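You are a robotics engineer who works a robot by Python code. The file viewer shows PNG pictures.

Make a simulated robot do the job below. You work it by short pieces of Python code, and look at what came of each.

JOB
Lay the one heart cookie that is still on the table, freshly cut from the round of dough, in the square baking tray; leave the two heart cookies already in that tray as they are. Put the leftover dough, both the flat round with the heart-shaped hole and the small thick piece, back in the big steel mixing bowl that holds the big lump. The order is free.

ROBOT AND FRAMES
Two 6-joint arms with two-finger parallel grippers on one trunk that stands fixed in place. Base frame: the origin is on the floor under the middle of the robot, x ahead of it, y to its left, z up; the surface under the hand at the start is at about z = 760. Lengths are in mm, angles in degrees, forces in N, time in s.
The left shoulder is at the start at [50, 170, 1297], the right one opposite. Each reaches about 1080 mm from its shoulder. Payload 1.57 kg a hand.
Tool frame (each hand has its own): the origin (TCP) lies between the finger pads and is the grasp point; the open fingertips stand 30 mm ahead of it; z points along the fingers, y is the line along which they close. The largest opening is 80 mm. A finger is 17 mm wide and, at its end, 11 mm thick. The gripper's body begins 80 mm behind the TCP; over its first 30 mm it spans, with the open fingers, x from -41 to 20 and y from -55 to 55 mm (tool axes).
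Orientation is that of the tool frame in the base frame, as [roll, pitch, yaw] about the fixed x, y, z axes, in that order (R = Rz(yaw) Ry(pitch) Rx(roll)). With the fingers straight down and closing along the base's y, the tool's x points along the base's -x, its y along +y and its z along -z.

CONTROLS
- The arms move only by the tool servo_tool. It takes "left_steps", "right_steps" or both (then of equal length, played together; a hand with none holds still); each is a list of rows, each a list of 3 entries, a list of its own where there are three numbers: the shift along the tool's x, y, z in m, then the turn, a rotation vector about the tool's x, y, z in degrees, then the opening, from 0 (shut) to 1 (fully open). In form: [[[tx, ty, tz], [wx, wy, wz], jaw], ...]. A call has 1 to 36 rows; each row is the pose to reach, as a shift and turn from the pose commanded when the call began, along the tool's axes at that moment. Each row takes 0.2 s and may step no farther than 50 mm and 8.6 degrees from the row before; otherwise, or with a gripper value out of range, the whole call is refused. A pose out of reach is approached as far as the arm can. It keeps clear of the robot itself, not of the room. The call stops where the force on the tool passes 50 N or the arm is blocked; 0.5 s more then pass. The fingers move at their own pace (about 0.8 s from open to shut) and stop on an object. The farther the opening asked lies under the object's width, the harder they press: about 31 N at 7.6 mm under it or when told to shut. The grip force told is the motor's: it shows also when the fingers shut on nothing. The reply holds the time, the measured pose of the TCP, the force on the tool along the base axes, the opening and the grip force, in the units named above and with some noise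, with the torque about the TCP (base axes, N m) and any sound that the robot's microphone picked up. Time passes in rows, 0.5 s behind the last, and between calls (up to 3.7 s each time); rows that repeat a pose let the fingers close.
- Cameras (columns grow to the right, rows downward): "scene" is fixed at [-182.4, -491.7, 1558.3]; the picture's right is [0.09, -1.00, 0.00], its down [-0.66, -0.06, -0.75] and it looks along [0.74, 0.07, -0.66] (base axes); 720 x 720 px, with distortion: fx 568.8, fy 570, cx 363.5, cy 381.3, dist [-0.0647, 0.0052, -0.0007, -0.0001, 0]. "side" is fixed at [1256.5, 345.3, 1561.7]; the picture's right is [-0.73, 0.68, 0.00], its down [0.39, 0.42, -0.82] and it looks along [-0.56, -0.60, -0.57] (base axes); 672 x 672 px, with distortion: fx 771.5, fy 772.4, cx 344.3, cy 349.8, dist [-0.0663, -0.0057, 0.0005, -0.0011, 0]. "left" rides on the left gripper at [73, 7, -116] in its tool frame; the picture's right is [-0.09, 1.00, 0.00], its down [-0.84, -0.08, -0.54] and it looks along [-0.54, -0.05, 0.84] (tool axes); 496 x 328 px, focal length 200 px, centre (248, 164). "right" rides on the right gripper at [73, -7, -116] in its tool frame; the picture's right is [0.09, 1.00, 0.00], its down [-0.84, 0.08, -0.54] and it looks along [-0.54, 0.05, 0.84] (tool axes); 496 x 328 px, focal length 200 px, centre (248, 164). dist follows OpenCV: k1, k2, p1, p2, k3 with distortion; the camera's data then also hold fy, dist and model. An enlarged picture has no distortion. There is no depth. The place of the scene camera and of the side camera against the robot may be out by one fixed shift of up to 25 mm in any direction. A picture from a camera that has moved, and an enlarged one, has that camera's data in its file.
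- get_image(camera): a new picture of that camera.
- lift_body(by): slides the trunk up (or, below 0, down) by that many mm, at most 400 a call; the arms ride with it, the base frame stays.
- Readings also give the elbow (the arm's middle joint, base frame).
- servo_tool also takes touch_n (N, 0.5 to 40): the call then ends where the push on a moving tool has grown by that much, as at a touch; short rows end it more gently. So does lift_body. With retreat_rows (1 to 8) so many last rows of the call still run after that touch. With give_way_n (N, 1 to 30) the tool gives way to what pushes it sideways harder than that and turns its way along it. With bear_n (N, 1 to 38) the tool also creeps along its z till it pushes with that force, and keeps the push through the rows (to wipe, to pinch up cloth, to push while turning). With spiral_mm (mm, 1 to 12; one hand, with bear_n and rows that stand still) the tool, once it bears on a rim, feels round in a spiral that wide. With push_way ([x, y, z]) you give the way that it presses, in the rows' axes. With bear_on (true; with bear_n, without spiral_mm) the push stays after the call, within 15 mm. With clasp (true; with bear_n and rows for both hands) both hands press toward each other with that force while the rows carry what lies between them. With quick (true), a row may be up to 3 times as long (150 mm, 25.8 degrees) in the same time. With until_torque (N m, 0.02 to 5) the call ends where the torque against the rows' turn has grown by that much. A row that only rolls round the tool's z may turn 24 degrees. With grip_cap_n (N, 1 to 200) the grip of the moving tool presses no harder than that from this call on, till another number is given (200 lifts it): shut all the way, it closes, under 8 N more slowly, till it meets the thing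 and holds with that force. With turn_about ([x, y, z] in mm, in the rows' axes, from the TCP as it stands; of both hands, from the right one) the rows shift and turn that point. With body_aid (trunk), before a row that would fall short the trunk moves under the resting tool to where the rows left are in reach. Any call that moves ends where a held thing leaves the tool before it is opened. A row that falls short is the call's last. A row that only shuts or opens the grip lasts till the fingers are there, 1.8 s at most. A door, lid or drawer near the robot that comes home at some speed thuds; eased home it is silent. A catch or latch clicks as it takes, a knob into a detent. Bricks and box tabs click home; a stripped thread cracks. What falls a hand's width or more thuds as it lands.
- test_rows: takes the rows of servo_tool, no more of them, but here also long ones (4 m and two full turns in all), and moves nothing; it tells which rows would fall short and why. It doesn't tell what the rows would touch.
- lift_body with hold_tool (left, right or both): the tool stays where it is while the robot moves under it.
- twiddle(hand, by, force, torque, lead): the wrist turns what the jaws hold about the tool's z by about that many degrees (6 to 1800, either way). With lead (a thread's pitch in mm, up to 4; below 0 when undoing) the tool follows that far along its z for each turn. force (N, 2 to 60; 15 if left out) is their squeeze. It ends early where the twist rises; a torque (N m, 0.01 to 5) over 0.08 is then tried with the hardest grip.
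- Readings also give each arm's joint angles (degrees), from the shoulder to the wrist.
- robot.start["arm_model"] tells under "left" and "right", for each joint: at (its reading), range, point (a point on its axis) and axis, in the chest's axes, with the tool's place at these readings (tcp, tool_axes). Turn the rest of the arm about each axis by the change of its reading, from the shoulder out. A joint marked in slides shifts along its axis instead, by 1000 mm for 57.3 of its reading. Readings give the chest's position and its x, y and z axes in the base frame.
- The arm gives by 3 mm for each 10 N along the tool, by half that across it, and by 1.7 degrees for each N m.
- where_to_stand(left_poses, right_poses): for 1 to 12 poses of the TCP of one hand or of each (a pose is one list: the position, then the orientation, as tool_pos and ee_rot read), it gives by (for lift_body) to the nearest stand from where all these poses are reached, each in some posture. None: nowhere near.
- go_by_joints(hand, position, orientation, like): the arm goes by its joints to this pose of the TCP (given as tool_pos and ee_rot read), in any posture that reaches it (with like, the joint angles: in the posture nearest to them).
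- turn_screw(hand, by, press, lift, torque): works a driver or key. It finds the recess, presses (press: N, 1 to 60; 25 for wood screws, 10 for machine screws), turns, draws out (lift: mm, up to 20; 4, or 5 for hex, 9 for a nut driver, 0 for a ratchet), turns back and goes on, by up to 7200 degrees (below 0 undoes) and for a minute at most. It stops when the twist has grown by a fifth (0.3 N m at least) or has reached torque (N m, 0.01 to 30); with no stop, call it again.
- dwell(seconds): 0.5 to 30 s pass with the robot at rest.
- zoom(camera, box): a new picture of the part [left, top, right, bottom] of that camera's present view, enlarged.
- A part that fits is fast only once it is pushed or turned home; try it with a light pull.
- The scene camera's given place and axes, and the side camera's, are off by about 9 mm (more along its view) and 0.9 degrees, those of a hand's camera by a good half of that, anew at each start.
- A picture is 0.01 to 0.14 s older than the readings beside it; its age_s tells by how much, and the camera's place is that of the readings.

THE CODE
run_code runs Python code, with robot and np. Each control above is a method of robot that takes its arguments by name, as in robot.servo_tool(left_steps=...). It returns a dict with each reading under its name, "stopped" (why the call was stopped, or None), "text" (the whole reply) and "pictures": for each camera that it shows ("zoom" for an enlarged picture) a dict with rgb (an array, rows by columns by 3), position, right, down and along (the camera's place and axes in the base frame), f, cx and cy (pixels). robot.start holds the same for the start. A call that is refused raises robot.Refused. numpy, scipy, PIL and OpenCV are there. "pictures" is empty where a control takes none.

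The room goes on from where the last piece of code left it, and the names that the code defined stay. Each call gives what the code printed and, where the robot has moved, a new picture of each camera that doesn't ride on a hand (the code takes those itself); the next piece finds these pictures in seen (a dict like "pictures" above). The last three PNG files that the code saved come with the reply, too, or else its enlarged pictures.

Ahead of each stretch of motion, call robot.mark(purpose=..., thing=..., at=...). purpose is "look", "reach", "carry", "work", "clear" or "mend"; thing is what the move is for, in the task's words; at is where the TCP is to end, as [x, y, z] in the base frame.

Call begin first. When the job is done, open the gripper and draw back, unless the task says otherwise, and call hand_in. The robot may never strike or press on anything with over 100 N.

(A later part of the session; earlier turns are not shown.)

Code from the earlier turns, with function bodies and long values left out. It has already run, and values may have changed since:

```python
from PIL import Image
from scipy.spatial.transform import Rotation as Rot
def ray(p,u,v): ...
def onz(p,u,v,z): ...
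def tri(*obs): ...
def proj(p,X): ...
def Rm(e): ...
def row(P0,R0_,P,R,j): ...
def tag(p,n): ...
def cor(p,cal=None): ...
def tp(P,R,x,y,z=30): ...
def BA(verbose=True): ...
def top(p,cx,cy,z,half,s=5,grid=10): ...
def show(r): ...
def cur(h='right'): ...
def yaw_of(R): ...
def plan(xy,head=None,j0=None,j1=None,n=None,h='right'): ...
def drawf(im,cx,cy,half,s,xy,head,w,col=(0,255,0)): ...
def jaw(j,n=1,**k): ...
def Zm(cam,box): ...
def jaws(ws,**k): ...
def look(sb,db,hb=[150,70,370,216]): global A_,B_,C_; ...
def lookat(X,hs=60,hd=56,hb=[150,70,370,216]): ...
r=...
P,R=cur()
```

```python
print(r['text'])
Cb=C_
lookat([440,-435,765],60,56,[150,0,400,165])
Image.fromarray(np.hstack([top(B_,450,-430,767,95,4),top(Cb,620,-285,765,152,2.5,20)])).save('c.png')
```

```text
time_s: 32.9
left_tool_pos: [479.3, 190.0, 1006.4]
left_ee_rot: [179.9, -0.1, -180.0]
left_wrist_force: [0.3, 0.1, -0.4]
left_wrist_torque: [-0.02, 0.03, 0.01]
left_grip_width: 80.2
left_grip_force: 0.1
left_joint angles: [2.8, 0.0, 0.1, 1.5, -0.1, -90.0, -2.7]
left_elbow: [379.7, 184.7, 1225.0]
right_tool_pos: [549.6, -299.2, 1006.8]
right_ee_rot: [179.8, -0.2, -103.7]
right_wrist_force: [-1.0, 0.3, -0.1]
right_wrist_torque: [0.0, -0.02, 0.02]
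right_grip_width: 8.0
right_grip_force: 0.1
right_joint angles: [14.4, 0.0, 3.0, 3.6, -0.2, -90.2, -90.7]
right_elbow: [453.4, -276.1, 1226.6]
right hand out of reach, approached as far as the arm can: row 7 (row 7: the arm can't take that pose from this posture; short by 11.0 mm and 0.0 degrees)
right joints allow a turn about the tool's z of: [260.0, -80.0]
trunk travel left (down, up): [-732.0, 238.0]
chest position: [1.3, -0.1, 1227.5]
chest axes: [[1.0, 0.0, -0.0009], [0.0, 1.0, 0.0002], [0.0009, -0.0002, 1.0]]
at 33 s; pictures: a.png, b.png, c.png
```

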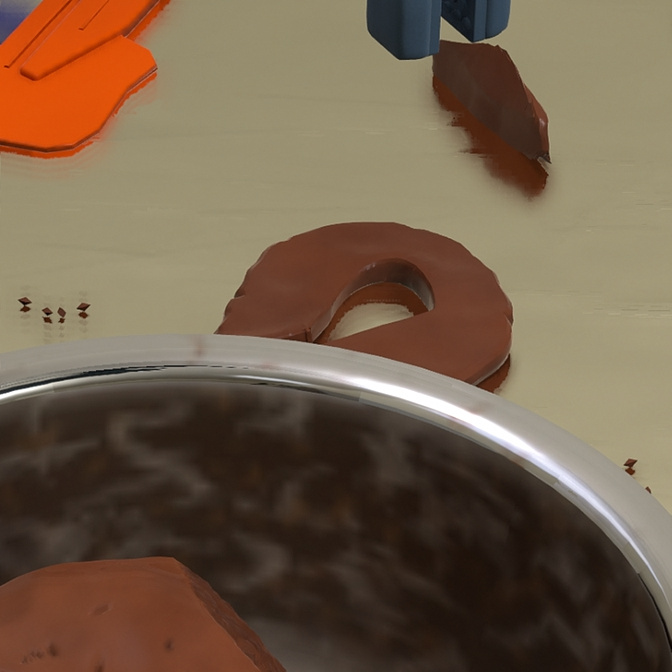

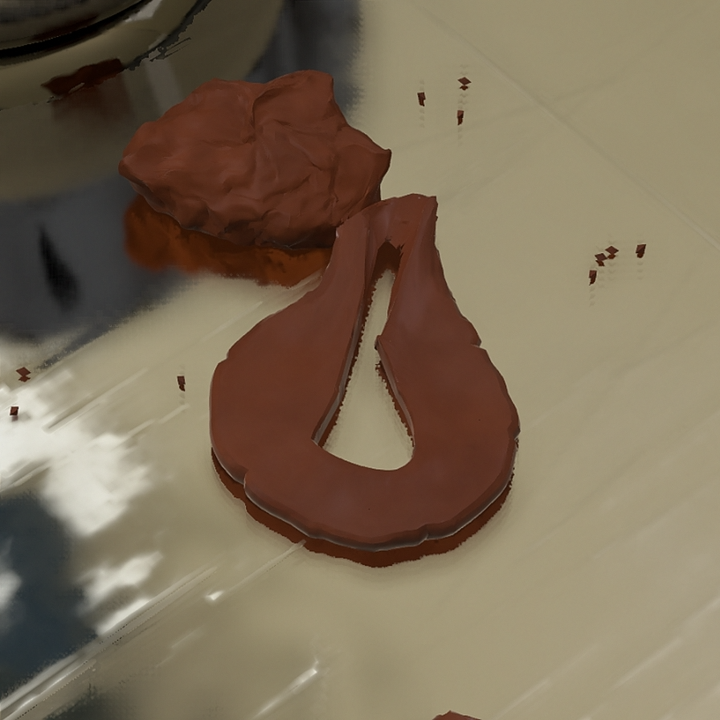

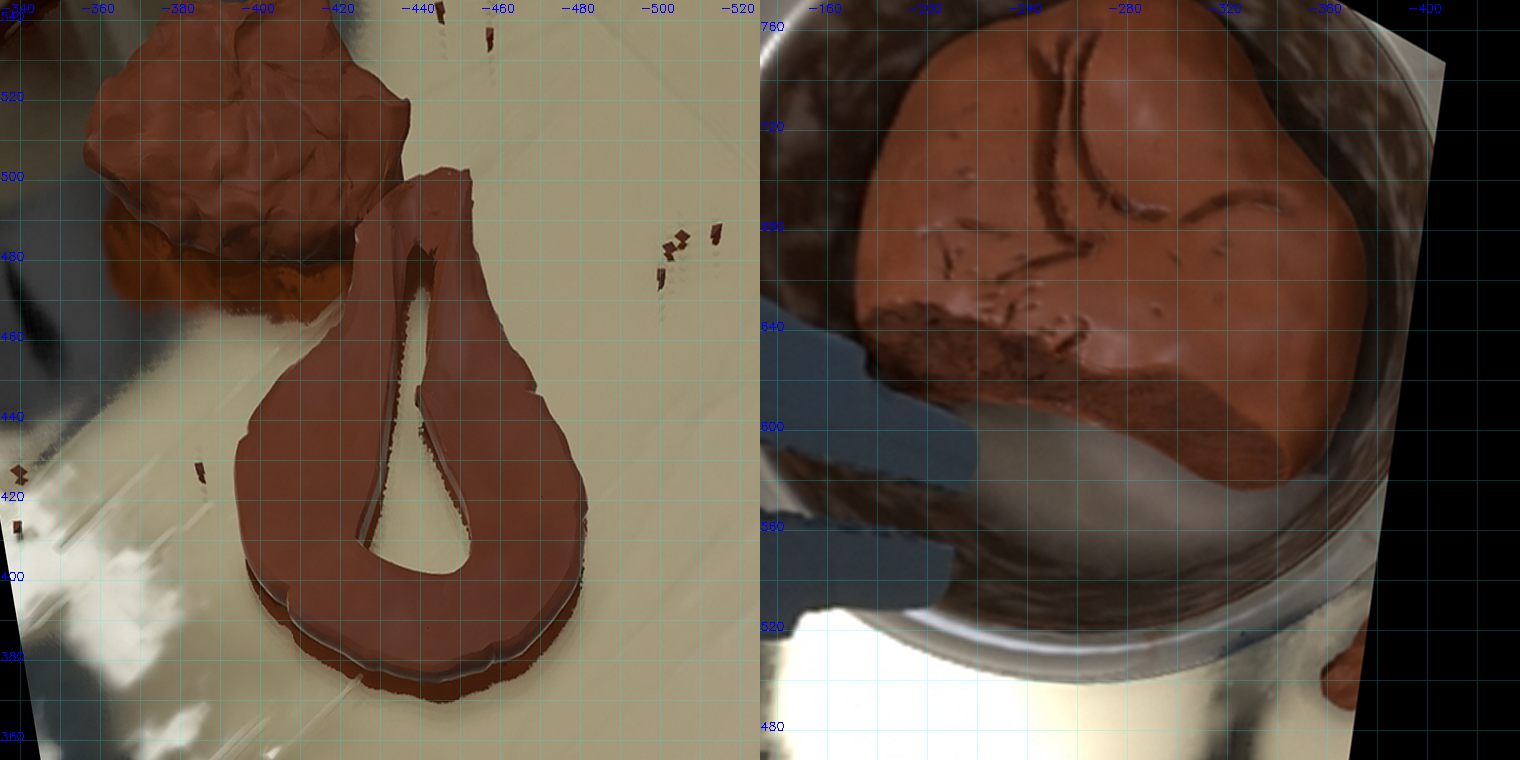

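```python
def Rdown(head):
    a=np.radians(head);ey=np.array([np.cos(a),np.sin(a),0]);ez=np.array([0,0,-1.]);return np.array([np.cross(ey,ez),ey,ez]).T
def plan2(xy,head=None,w0=None,w1=None,n=None):
    P,R=cur();head=yaw_of(R) if head is None else head
    rv=Rot.from_matrix(R.T@Rdown(head)).as_rotvec(degrees=True)
    d=R.T@np.array([xy[0]-P[0],xy[1]-P[1],0.])
    if n is None: n=int(max(2,np.ceil(np.linalg.norm(d)*1.5/42),np.ceil(np.linalg.norm(rv)*1.5/8.3)))
    def mk(dz):
        rows=[]
        for i in range(1,n+1):
            t=i/n;s=t*t*(3-2*t)
            rows.append([[float(v) for v in (d+[0,0,dz])*s/1000],[float(v) for v in rv*s],float((w0+(w1-w0)*s)/80)])
        return rows
    ok=[dz for dz in np.arange(-2.4,2.41,0.4) if 'fall short' not in robot.test_rows(right_steps=mk(dz))['text']]
    if not ok: raise RuntimeError(robot.test_rows(right_steps=mk(0))['text'])
    print('dz ok',round(min(ok),1),round(max(ok),1))
    return mk(float(np.mean(ok)))
def go(xy,head=None,w0=None,w1=None,n=None,**k):
    r=show(robot.servo_tool(right_steps=plan2(xy,head,w0,w1,n),**k))
    for l in r['text'].split('\n'):
        if 'reach' in l or 'sound' in l: print(l)
    return r
def toz(z,**k):
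    r=show(robot.lift_body(by=float(z-cur()[0][2]),**k))
    for l in r['text'].split('\n'):
        if 'reach' in l or 'sound' in l: print(l)
    return r
robot.mark(purpose='mend',thing='flat round of dough, slipped back on the table',at=[436,-436.3,791])
go([436,-436.3],90,8,80)
toz(812)
lookat([440,-435,775],60,56,[120,50,380,222])
P,R=cur()
Image.fromarray(np.hstack([drawf(top(p,450,-430,767,95,4),450,-430,95,4,P,yaw_of(R),81) for p in (C_,B_)])).save('b.png')
```

```text
dz ok -2.4 -0.4
t 34.8 stop None | R [510.8, -344.4, 1005.9] [-180.0, 0.2, -129.8] F [0.1, 0.5, 0.0] T [0.01, 0.0, 0.0] w 35.6 gf 0.1 | L [479.4, 190.0, 1006.4] [-0.2, -0.9, 0.2]
right hand out of reach, approached as far as the arm can: row 6 (row 6: the arm can't take that pose from this posture; short by 10.0 mm and 4.0 degrees)
t 37.0 stop the force on the tool passed its limit at 60 N (the readings are from after the stop); the commanded pose is now the measured one | R [508.3, -346.3, 874.1] [-179.2, 0.3, -129.7] F [0.4, 2.2, 20.7] T [-0.07, -0.44, 0.08] w 35.6 gf 0.1 | L [479.1, 192.1, 874.8] [0.3, 0.1, 0.0]
at 37 s; hardest force stop 60 N; pictures: scene, side, a.png, c.png, b.png
```

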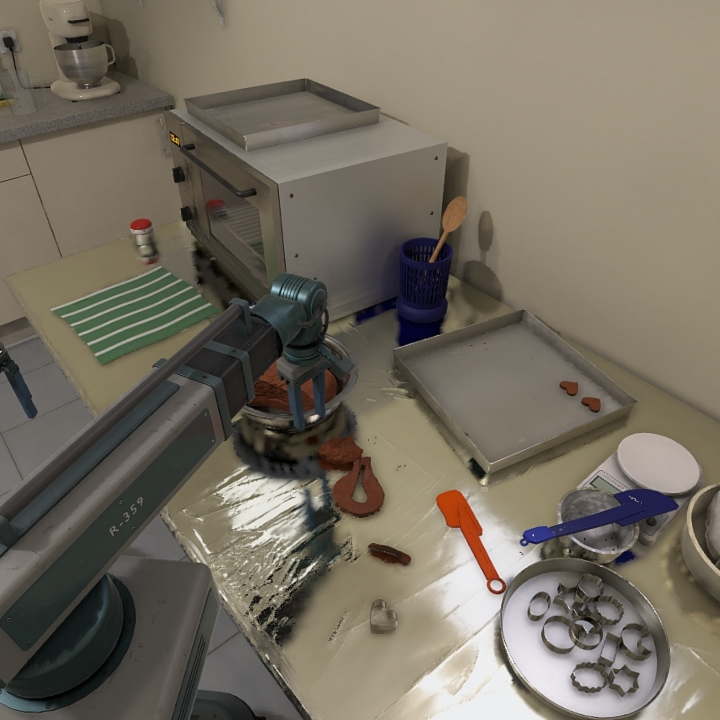

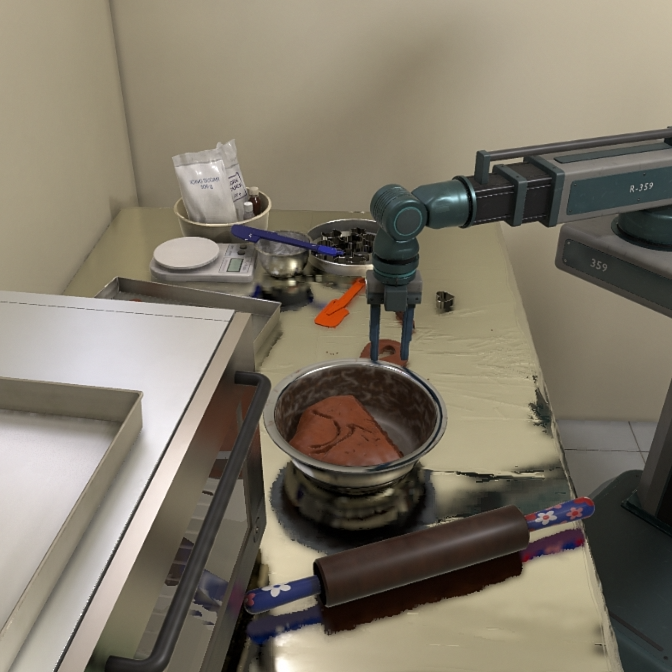

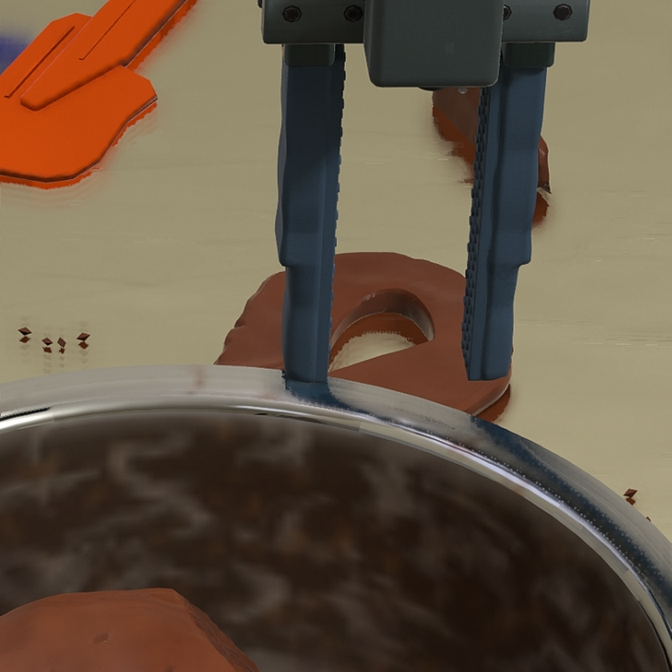

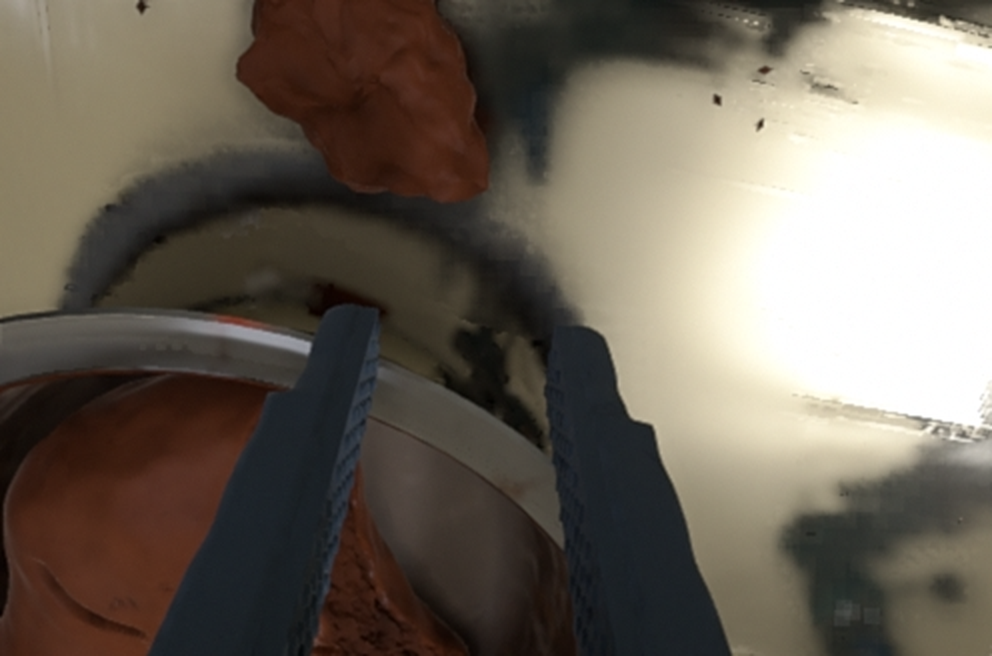

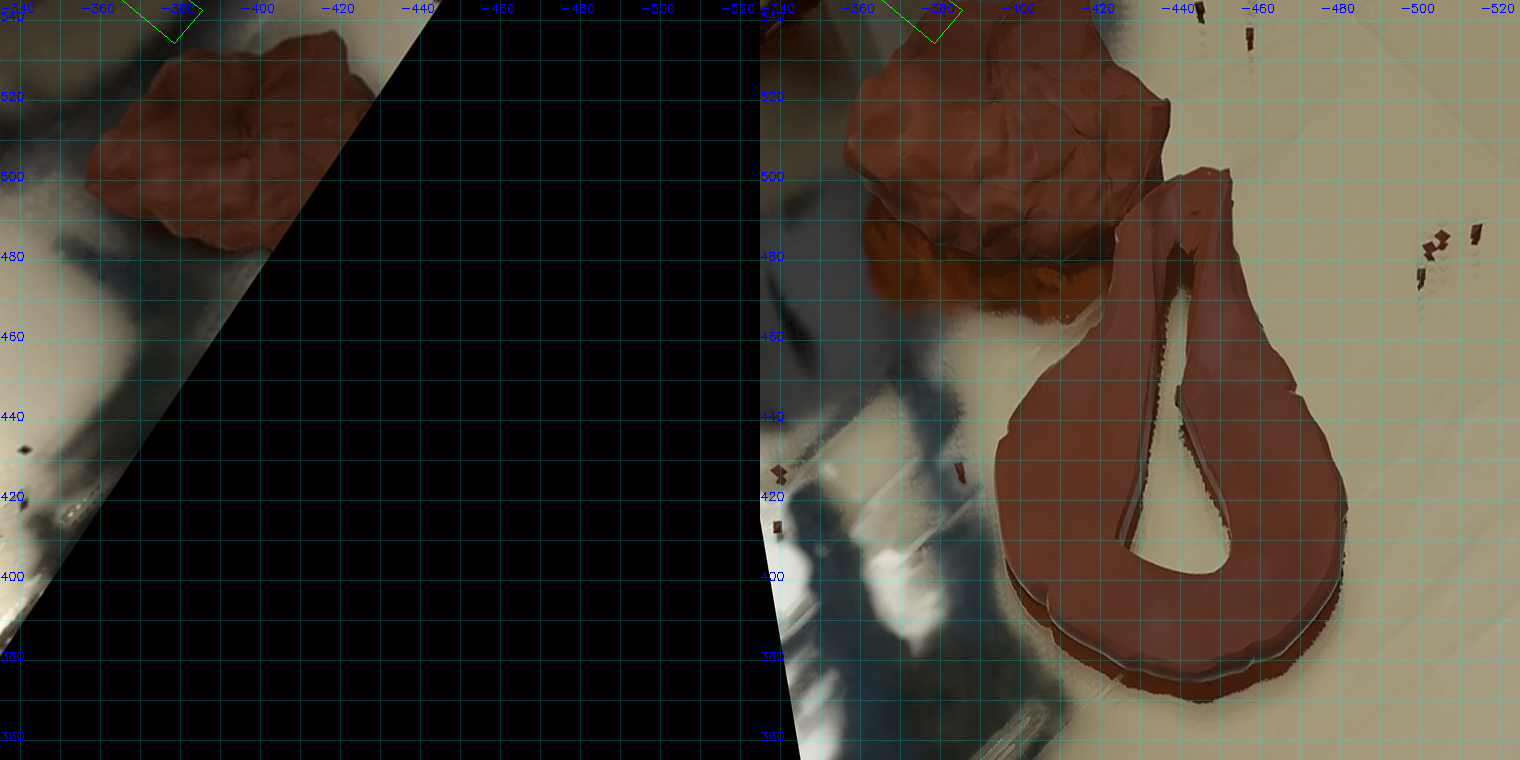

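```python
robot.mark(purpose='mend',thing='fingertip on the rim of the mixing bowl',at=[508,-346,890])
r=show(robot.lift_body(by=16))
def okrows(rows): return 'fall short' not in robot.test_rows(right_steps=rows)['text']
def win(dx,dy,rv=(0,0,0),n=1,lo=-4,hi=4,st=0.2):
    ok=[round(float(dz),2) for dz in np.arange(lo,hi+.01,st) if okrows([[[dx/1000*i/n,dy/1000*i/n,float(dz)/1000*i/n],[float(v*i/n) for v in rv],0.45] for i in range(1,n+1)])]
    return (min(ok),max(ok),len(ok)) if ok else None
P,R=cur()
print('still',win(0,0))
for D in ([100,0],[-100,0],[0,100],[0,-100],[-72,-90],[300,0],[0,-300]):
    d=R.T@np.array(D+[0.]);print(D,d,win(d[0],d[1]))
```

```text
t 38.3 stop None | R [510.1, -346.4, 889.4] [-180.0, -0.2, -129.9] F [0.6, 0.3, -0.3] T [0.02, -0.01, -0.04] w 35.6 gf 0.1 | L [479.5, 189.5, 889.9] [0.3, -0.1, 0.1]
still (-2.8, 3.0, 30)
[100, 0] [-64.14 -76.72  -0.22] (-1.6, 2.8, 23)
[-100, 0] [64.14 76.72  0.22] None
[0, 100] [-76.72  64.14  -0.27] (-1.8, 2.8, 24)
[0, -100] [ 76.72 -64.14   0.27] (-1.4, 2.8, 22)
[-72, -90] [115.23  -2.49   0.4 ] (-2.4, 2.4, 25)
[300, 0] [-192.43 -230.15   -0.67] (-3.6, 1.2, 25)
[0, -300] [ 230.15 -192.43    0.8 ] (-3.0, 1.8, 25)
at 38 s; pictures: scene, side
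```

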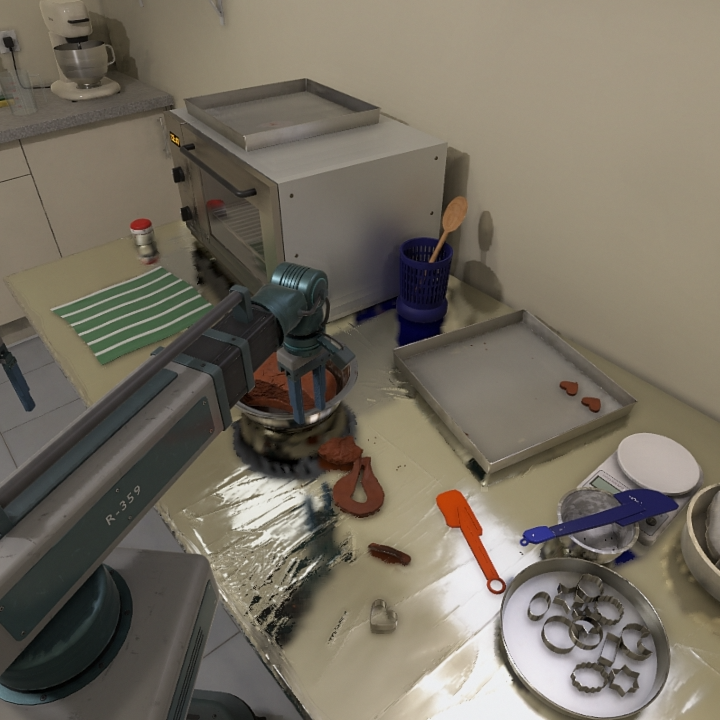

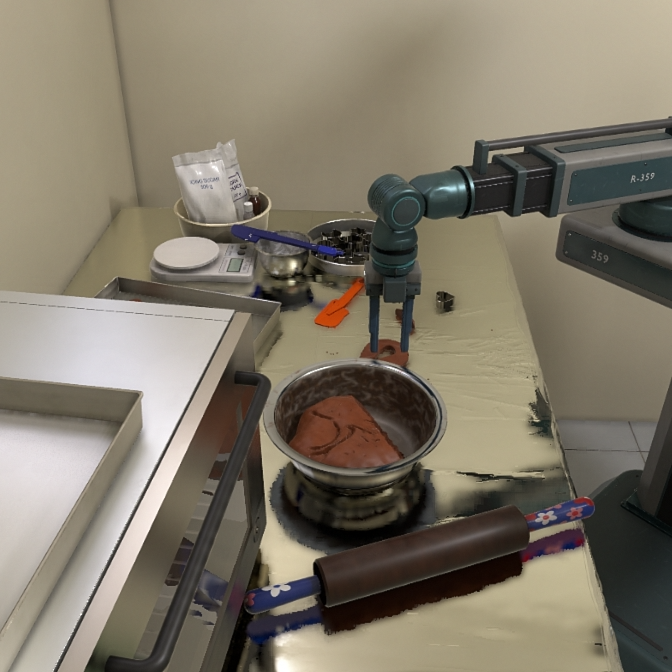

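```python
def centre(f,lo=-6,hi=6,st=0.3):
    ok=[float(dz) for dz in np.arange(lo,hi+.01,st) if okrows(f(float(dz)))]
    if not ok: raise RuntimeError(robot.test_rows(right_steps=f(0))['text'])
    return (min(ok)+max(ok))/2,(round(min(ok),1),round(max(ok),1))
def plan2(xy,head=None,w0=None,w1=None,n=None):
    P,R=cur();head=yaw_of(R) if head is None else head
    rv=Rot.from_matrix(R.T@Rdown(head)).as_rotvec(degrees=True)
    if np.hypot(rv[0],rv[1])<0.5: rv[:2]=0
    d=R.T@np.array([xy[0]-P[0],xy[1]-P[1],0.]);d[2]=0
    if n is None: n=int(max(2,np.ceil(np.linalg.norm(d)*1.5/42),np.ceil(np.linalg.norm(rv)*1.5/8.3)))
    c0,w_=centre(lambda dz:[[[0,0,dz/1000],[0,0,0],w0/80]])
    def mk(dz):
        rows=[]
        for i in range(1,n+1):
            t=i/n;s=t*t*(3-2*t)
            rows.append([[float(v) for v in (d*s+[0,0,c0+(dz-c0)*s])/1000],[float(v) for v in rv*s],float((w0+(w1-w0)*s)/80)])
        return rows
    c1,w2_=centre(mk);print('band',w_,w2_)
    return mk(c1)
def go(xy,head=None,w0=None,w1=None,n=None,**k):
    if head is None: head=yaw_of(cur()[1])
    for attempt in range(3):
        r=show(robot.servo_tool(right_steps=plan2(xy,head,w0,w1,n),**k))
        if r['stopped']: raise RuntimeError(r['stopped'])
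        short=[l for l in r['text'].split('\n') if 'out of reach' in l]
        if not short: break
        print(short);n=None
        if w0!=w1: w0=min(80,r['right_grip_width'])
    if np.linalg.norm(cur()[0][:2]-np.array(xy[:2]))>4.5: raise RuntimeError('ended short')
    return r
robot.mark(purpose='mend',thing='flat round of dough, slipped back on the table',at=[436,-436.3,791])
go([436,-436.3],90,36,80)
toz(810)
lookat([440,-435,775],60,56,[120,50,380,222])
P,R=cur()
Image.fromarray(np.hstack([drawf(top(p,450,-430,767,95,4),450,-430,95,4,P,yaw_of(R),81) for p in (C_,B_)])).save('b.png')
```

```text
band (-2.7, 3.0) (-1.5, 3.3)
t 40.9 stop None | R [434.5, -437.8, 889.9] [-179.9, -0.1, -180.0] F [-0.2, -0.4, 0.9] T [0.0, 0.0, 0.01] w 79.0 gf 0.1 | L [480.1, 190.3, 891.6] [-0.5, 0.4, 0.1]
t 42.3 stop None | R [434.1, -437.4, 810.1] [-179.9, -0.1, -179.9] F [0.2, -0.4, 0.5] T [-0.01, -0.03, -0.02] w 79.0 gf 0.1 | L [479.0, 190.7, 810.3] [0.1, -0.1, 0.2]
at 42 s; pictures: scene, side, a.png, c.png, b.png
```

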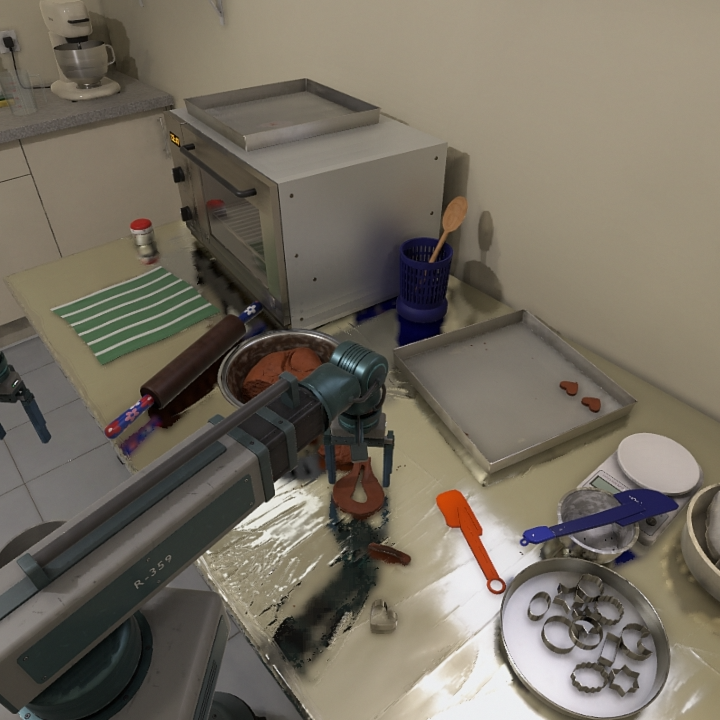

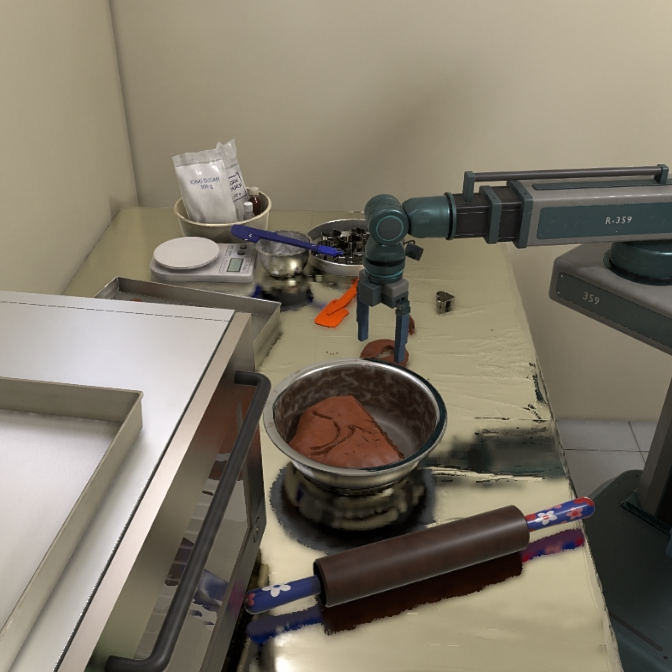

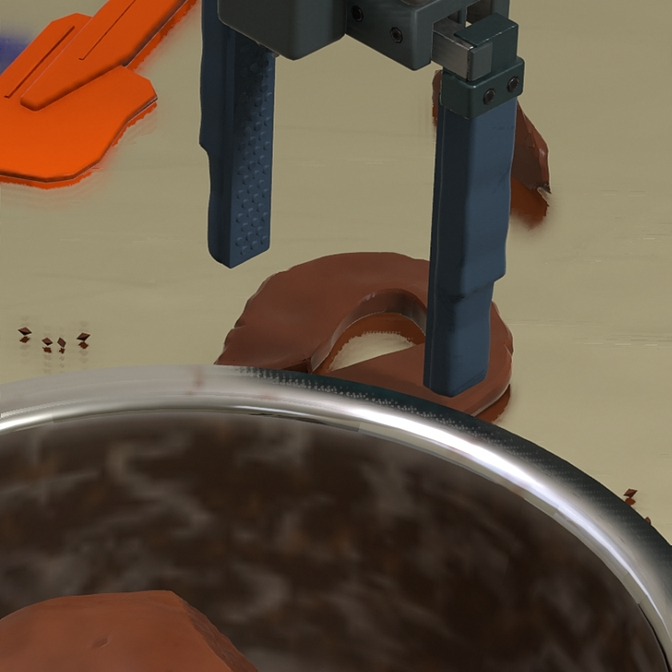

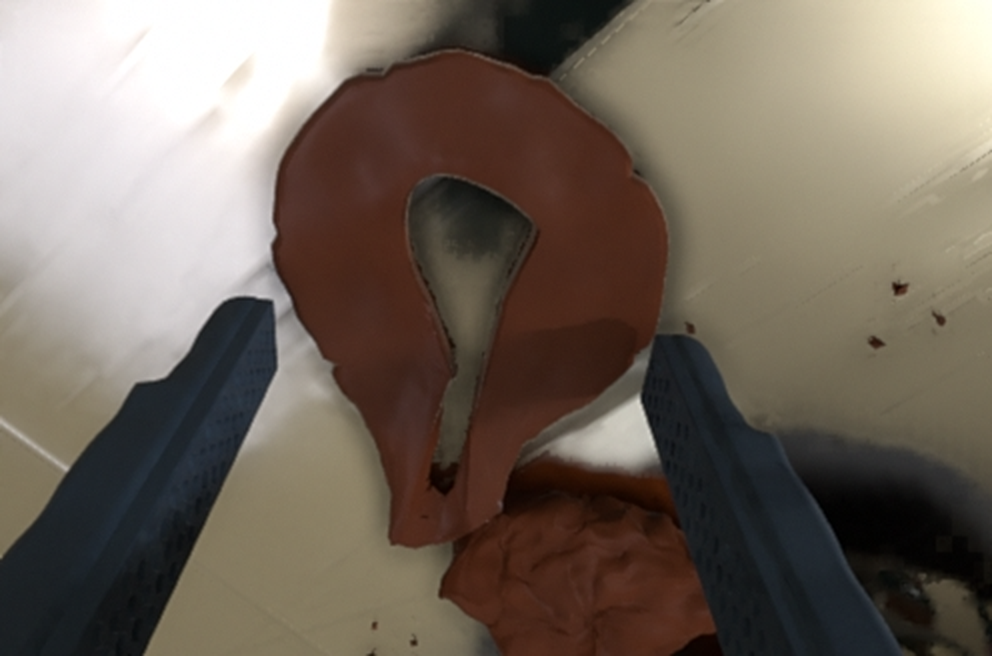

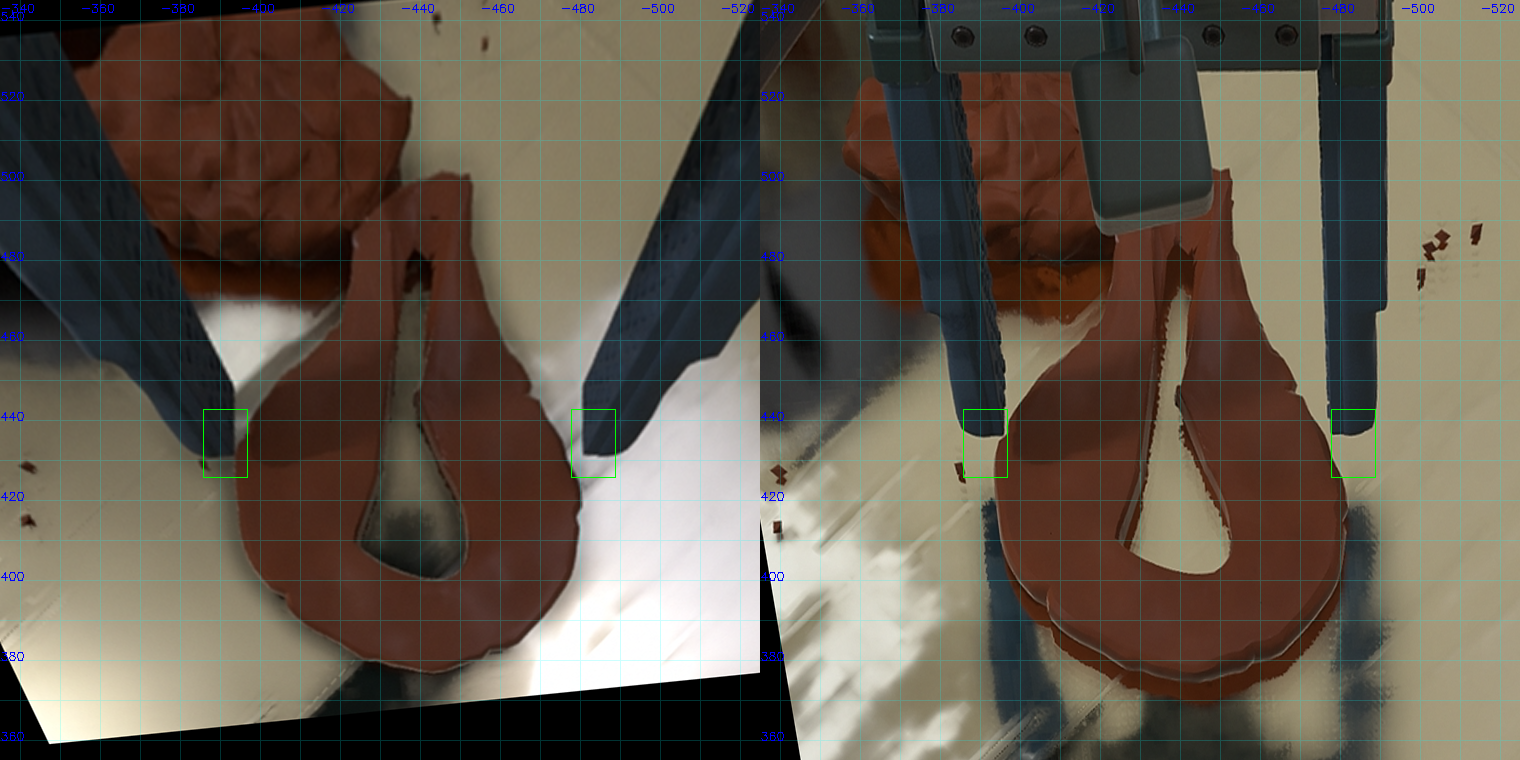

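```python
r=toz(790.5,touch_n=4)
jaws([68,56,44,32,22])
lookat([435,-435,775],60,56,[120,50,380,222])
```

```text
t 44.2 stop the force on the tool changed by as much as was asked; the commanded pose is now the measured one | R [434.4, -437.3, 793.7] [-180.0, -0.1, -179.9] F [0.3, 0.1, 0.9] T [0.02, 0.03, 0.01] w 79.1 gf 0.5 | L [479.8, 191.0, 791.3] [-0.3, -0.5, 0.1]
t 49.5 stop None | R [433.9, -437.8, 793.7] [-180.0, -0.2, -179.9] F [0.3, 0.5, 1.5] T [-0.01, 0.02, -0.03] w 21.2 gf 1.3 | L [479.8, 191.1, 791.3] [-0.4, -0.4, -0.1]
at 50 s; pictures: scene, side, a.png, b.png, c.png
```

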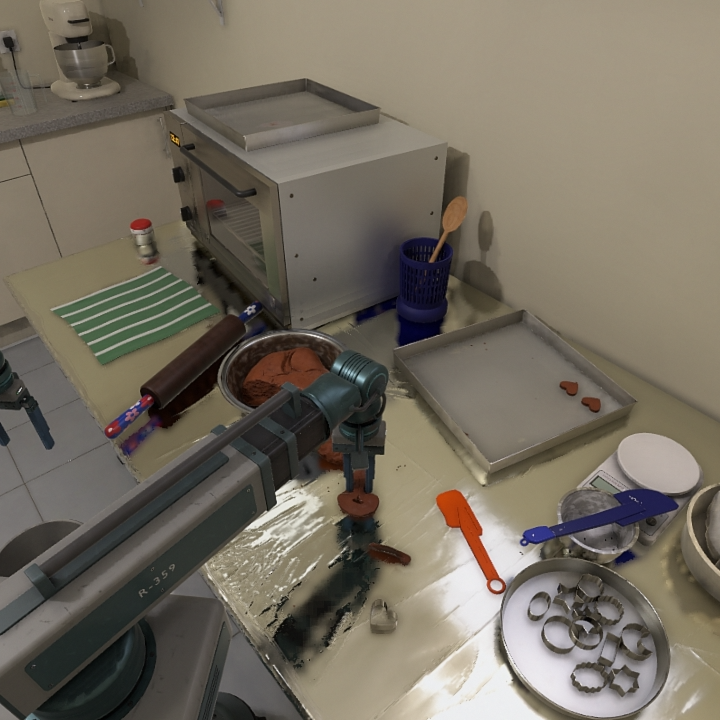

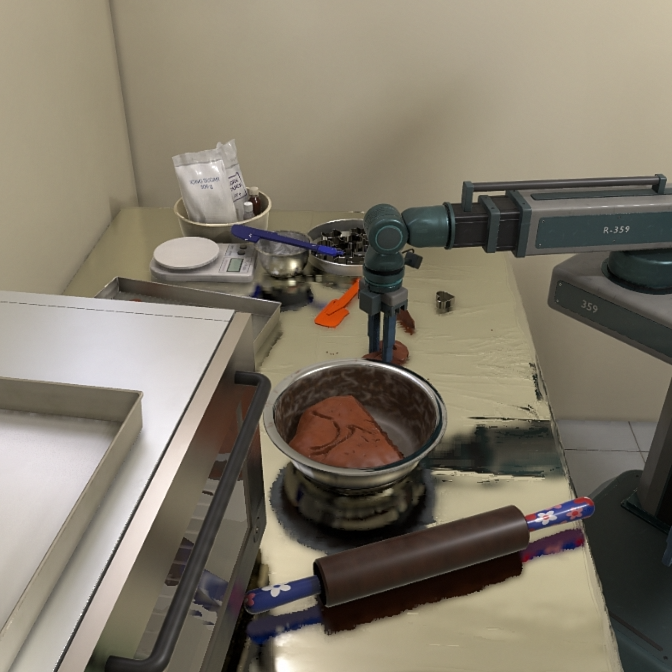

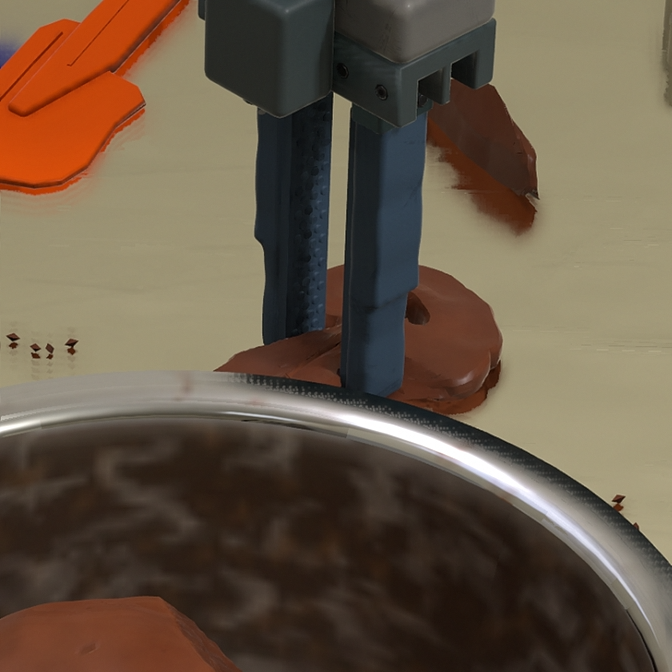

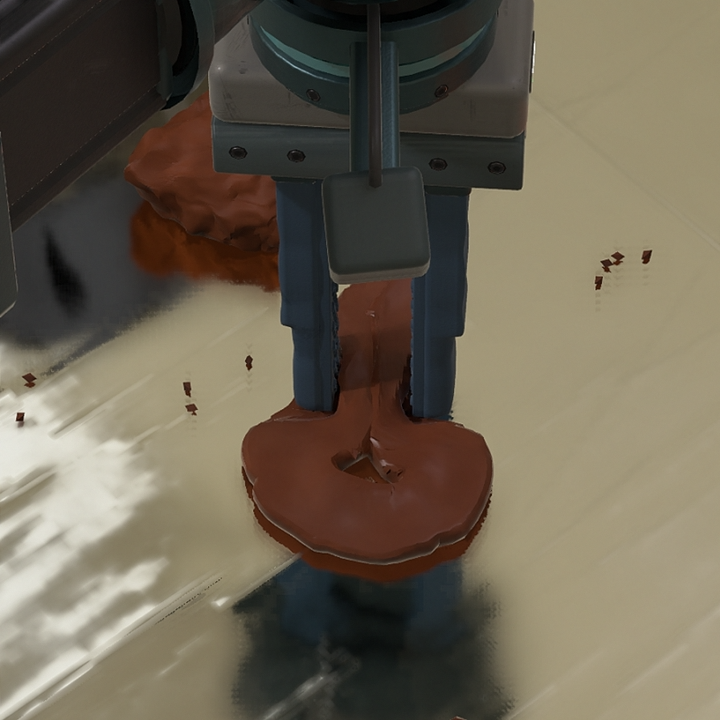

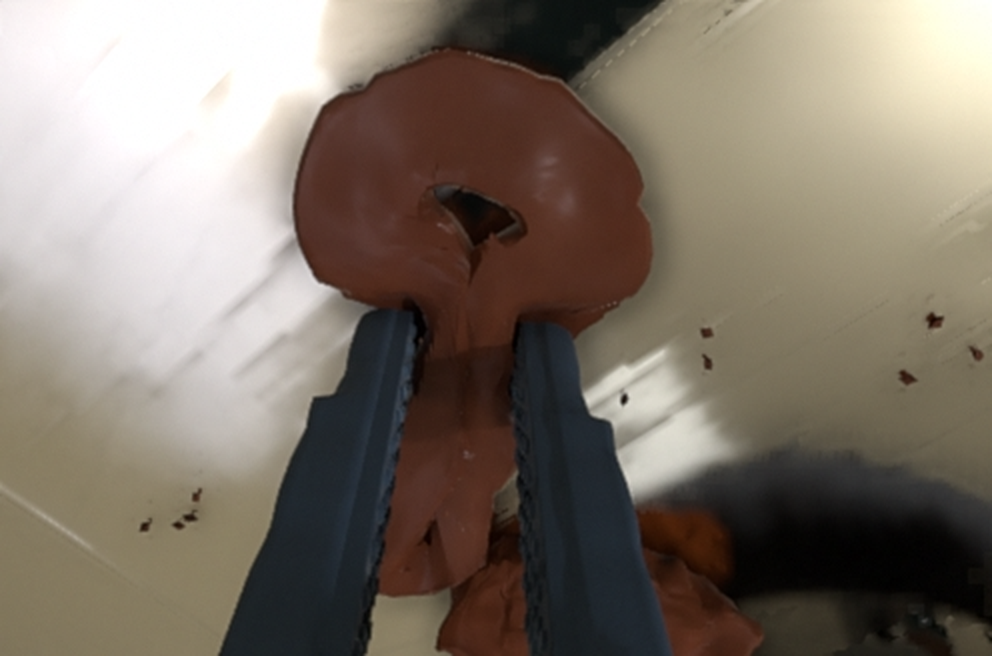

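```python
toz(791)
jaws([14])
robot.mark(purpose='carry',thing='flat round of dough, to the steel mixing bowl',at=[580,-270,850])
toz(862)
lookat([430,-437,805],60,56,[120,50,380,222])
```

```text
t 50.1 stop None | R [433.9, -436.4, 790.9] [-180.0, -0.1, -179.9] F [0.4, -2.3, 20.2] T [0.07, 0.07, -0.01] w 21.2 gf 0.7 | L [479.3, 190.7, 790.2] [-0.1, -1.0, -1.2]
t 51.2 stop None | R [433.3, -436.2, 790.9] [-179.8, 0.0, -179.8] F [1.8, 1.2, 14.1] T [0.12, -0.02, -0.01] w 16.1 gf 3.4 | L [479.1, 191.0, 789.6] [0.3, -1.1, -0.4]
t 52.2 stop the held thing left the tool; the commanded pose is now the measured one | R [434.3, -437.6, 802.8] [-180.0, 0.0, -179.8] F [0.9, 0.4, -0.8] T [-0.02, 0.01, 0.02] w 13.6 gf 1.0 | L [480.1, 190.3, 801.5] [0.0, -0.6, -0.3]
at 52 s; pictures: scene, side, a.png, b.png, c.png
```

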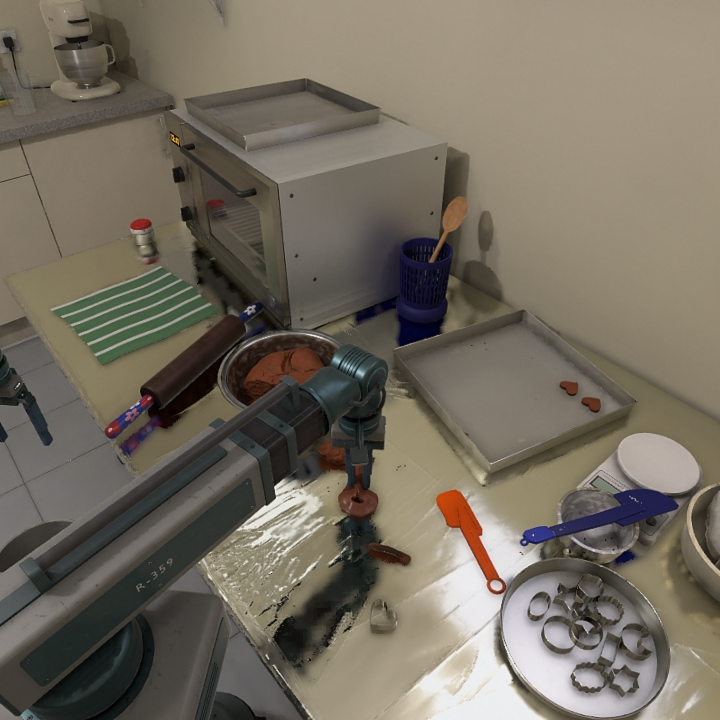

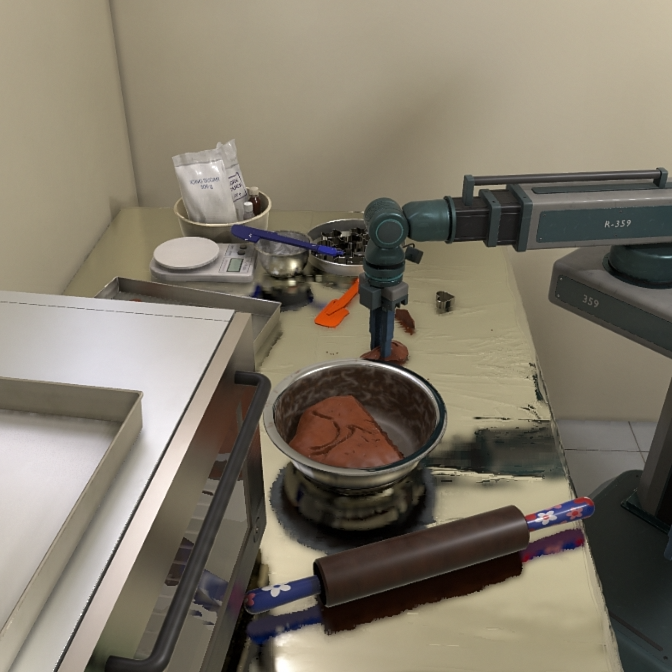

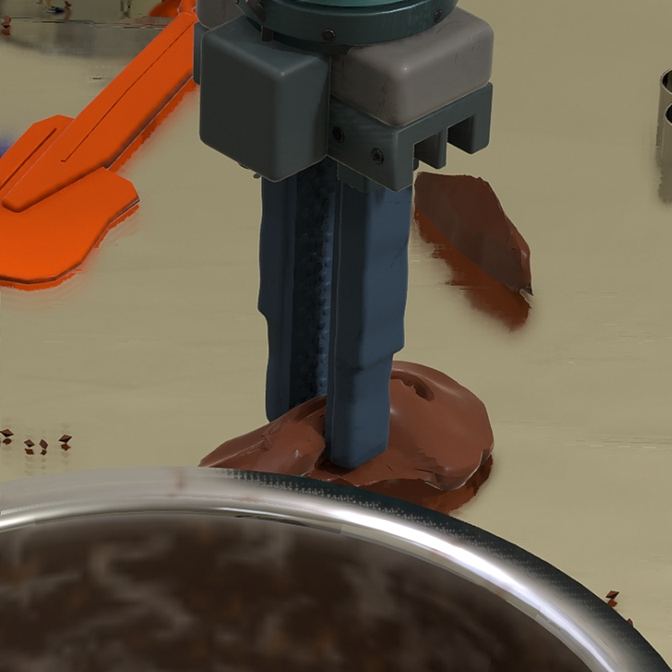

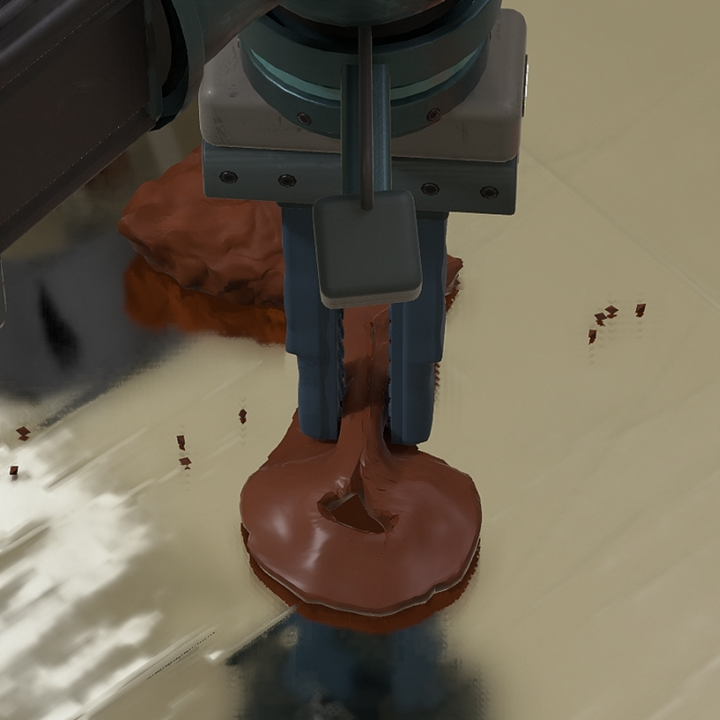

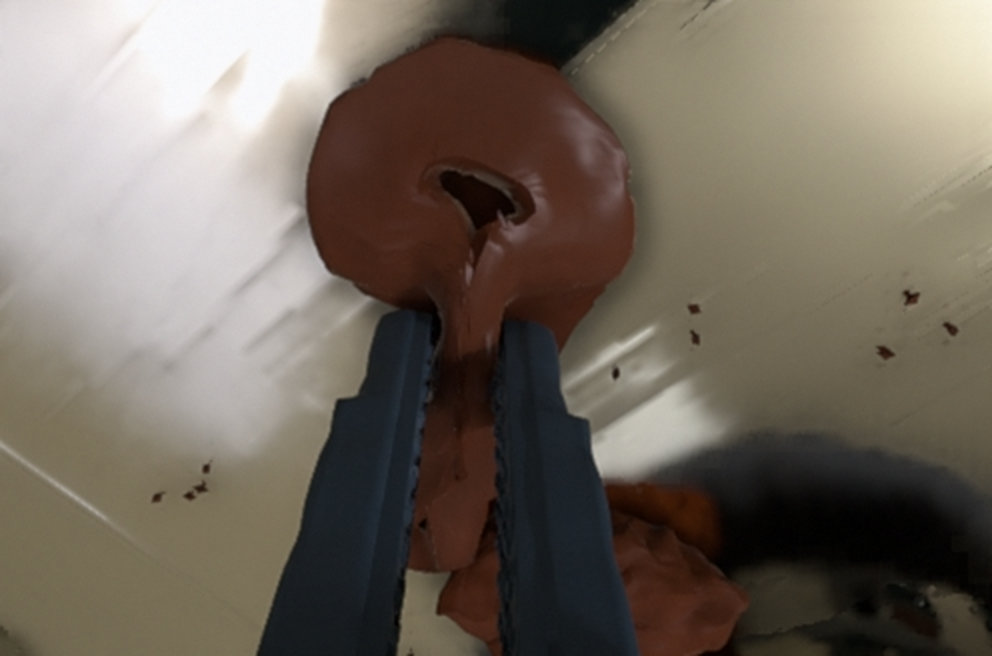

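```python
toz(862)
lookat([430,-437,805],60,56,[120,50,380,222])
```

```text
t 53.7 stop None | R [433.4, -437.2, 861.8] [-179.9, 0.1, -179.9] F [-1.1, 0.3, -0.4] T [0.03, -0.01, 0.01] w 13.2 gf 0.3 | L [480.0, 190.7, 862.3] [-0.2, 0.0, 0.6]
at 55 s; pictures: scene, side, a.png, b.png, c.png
```

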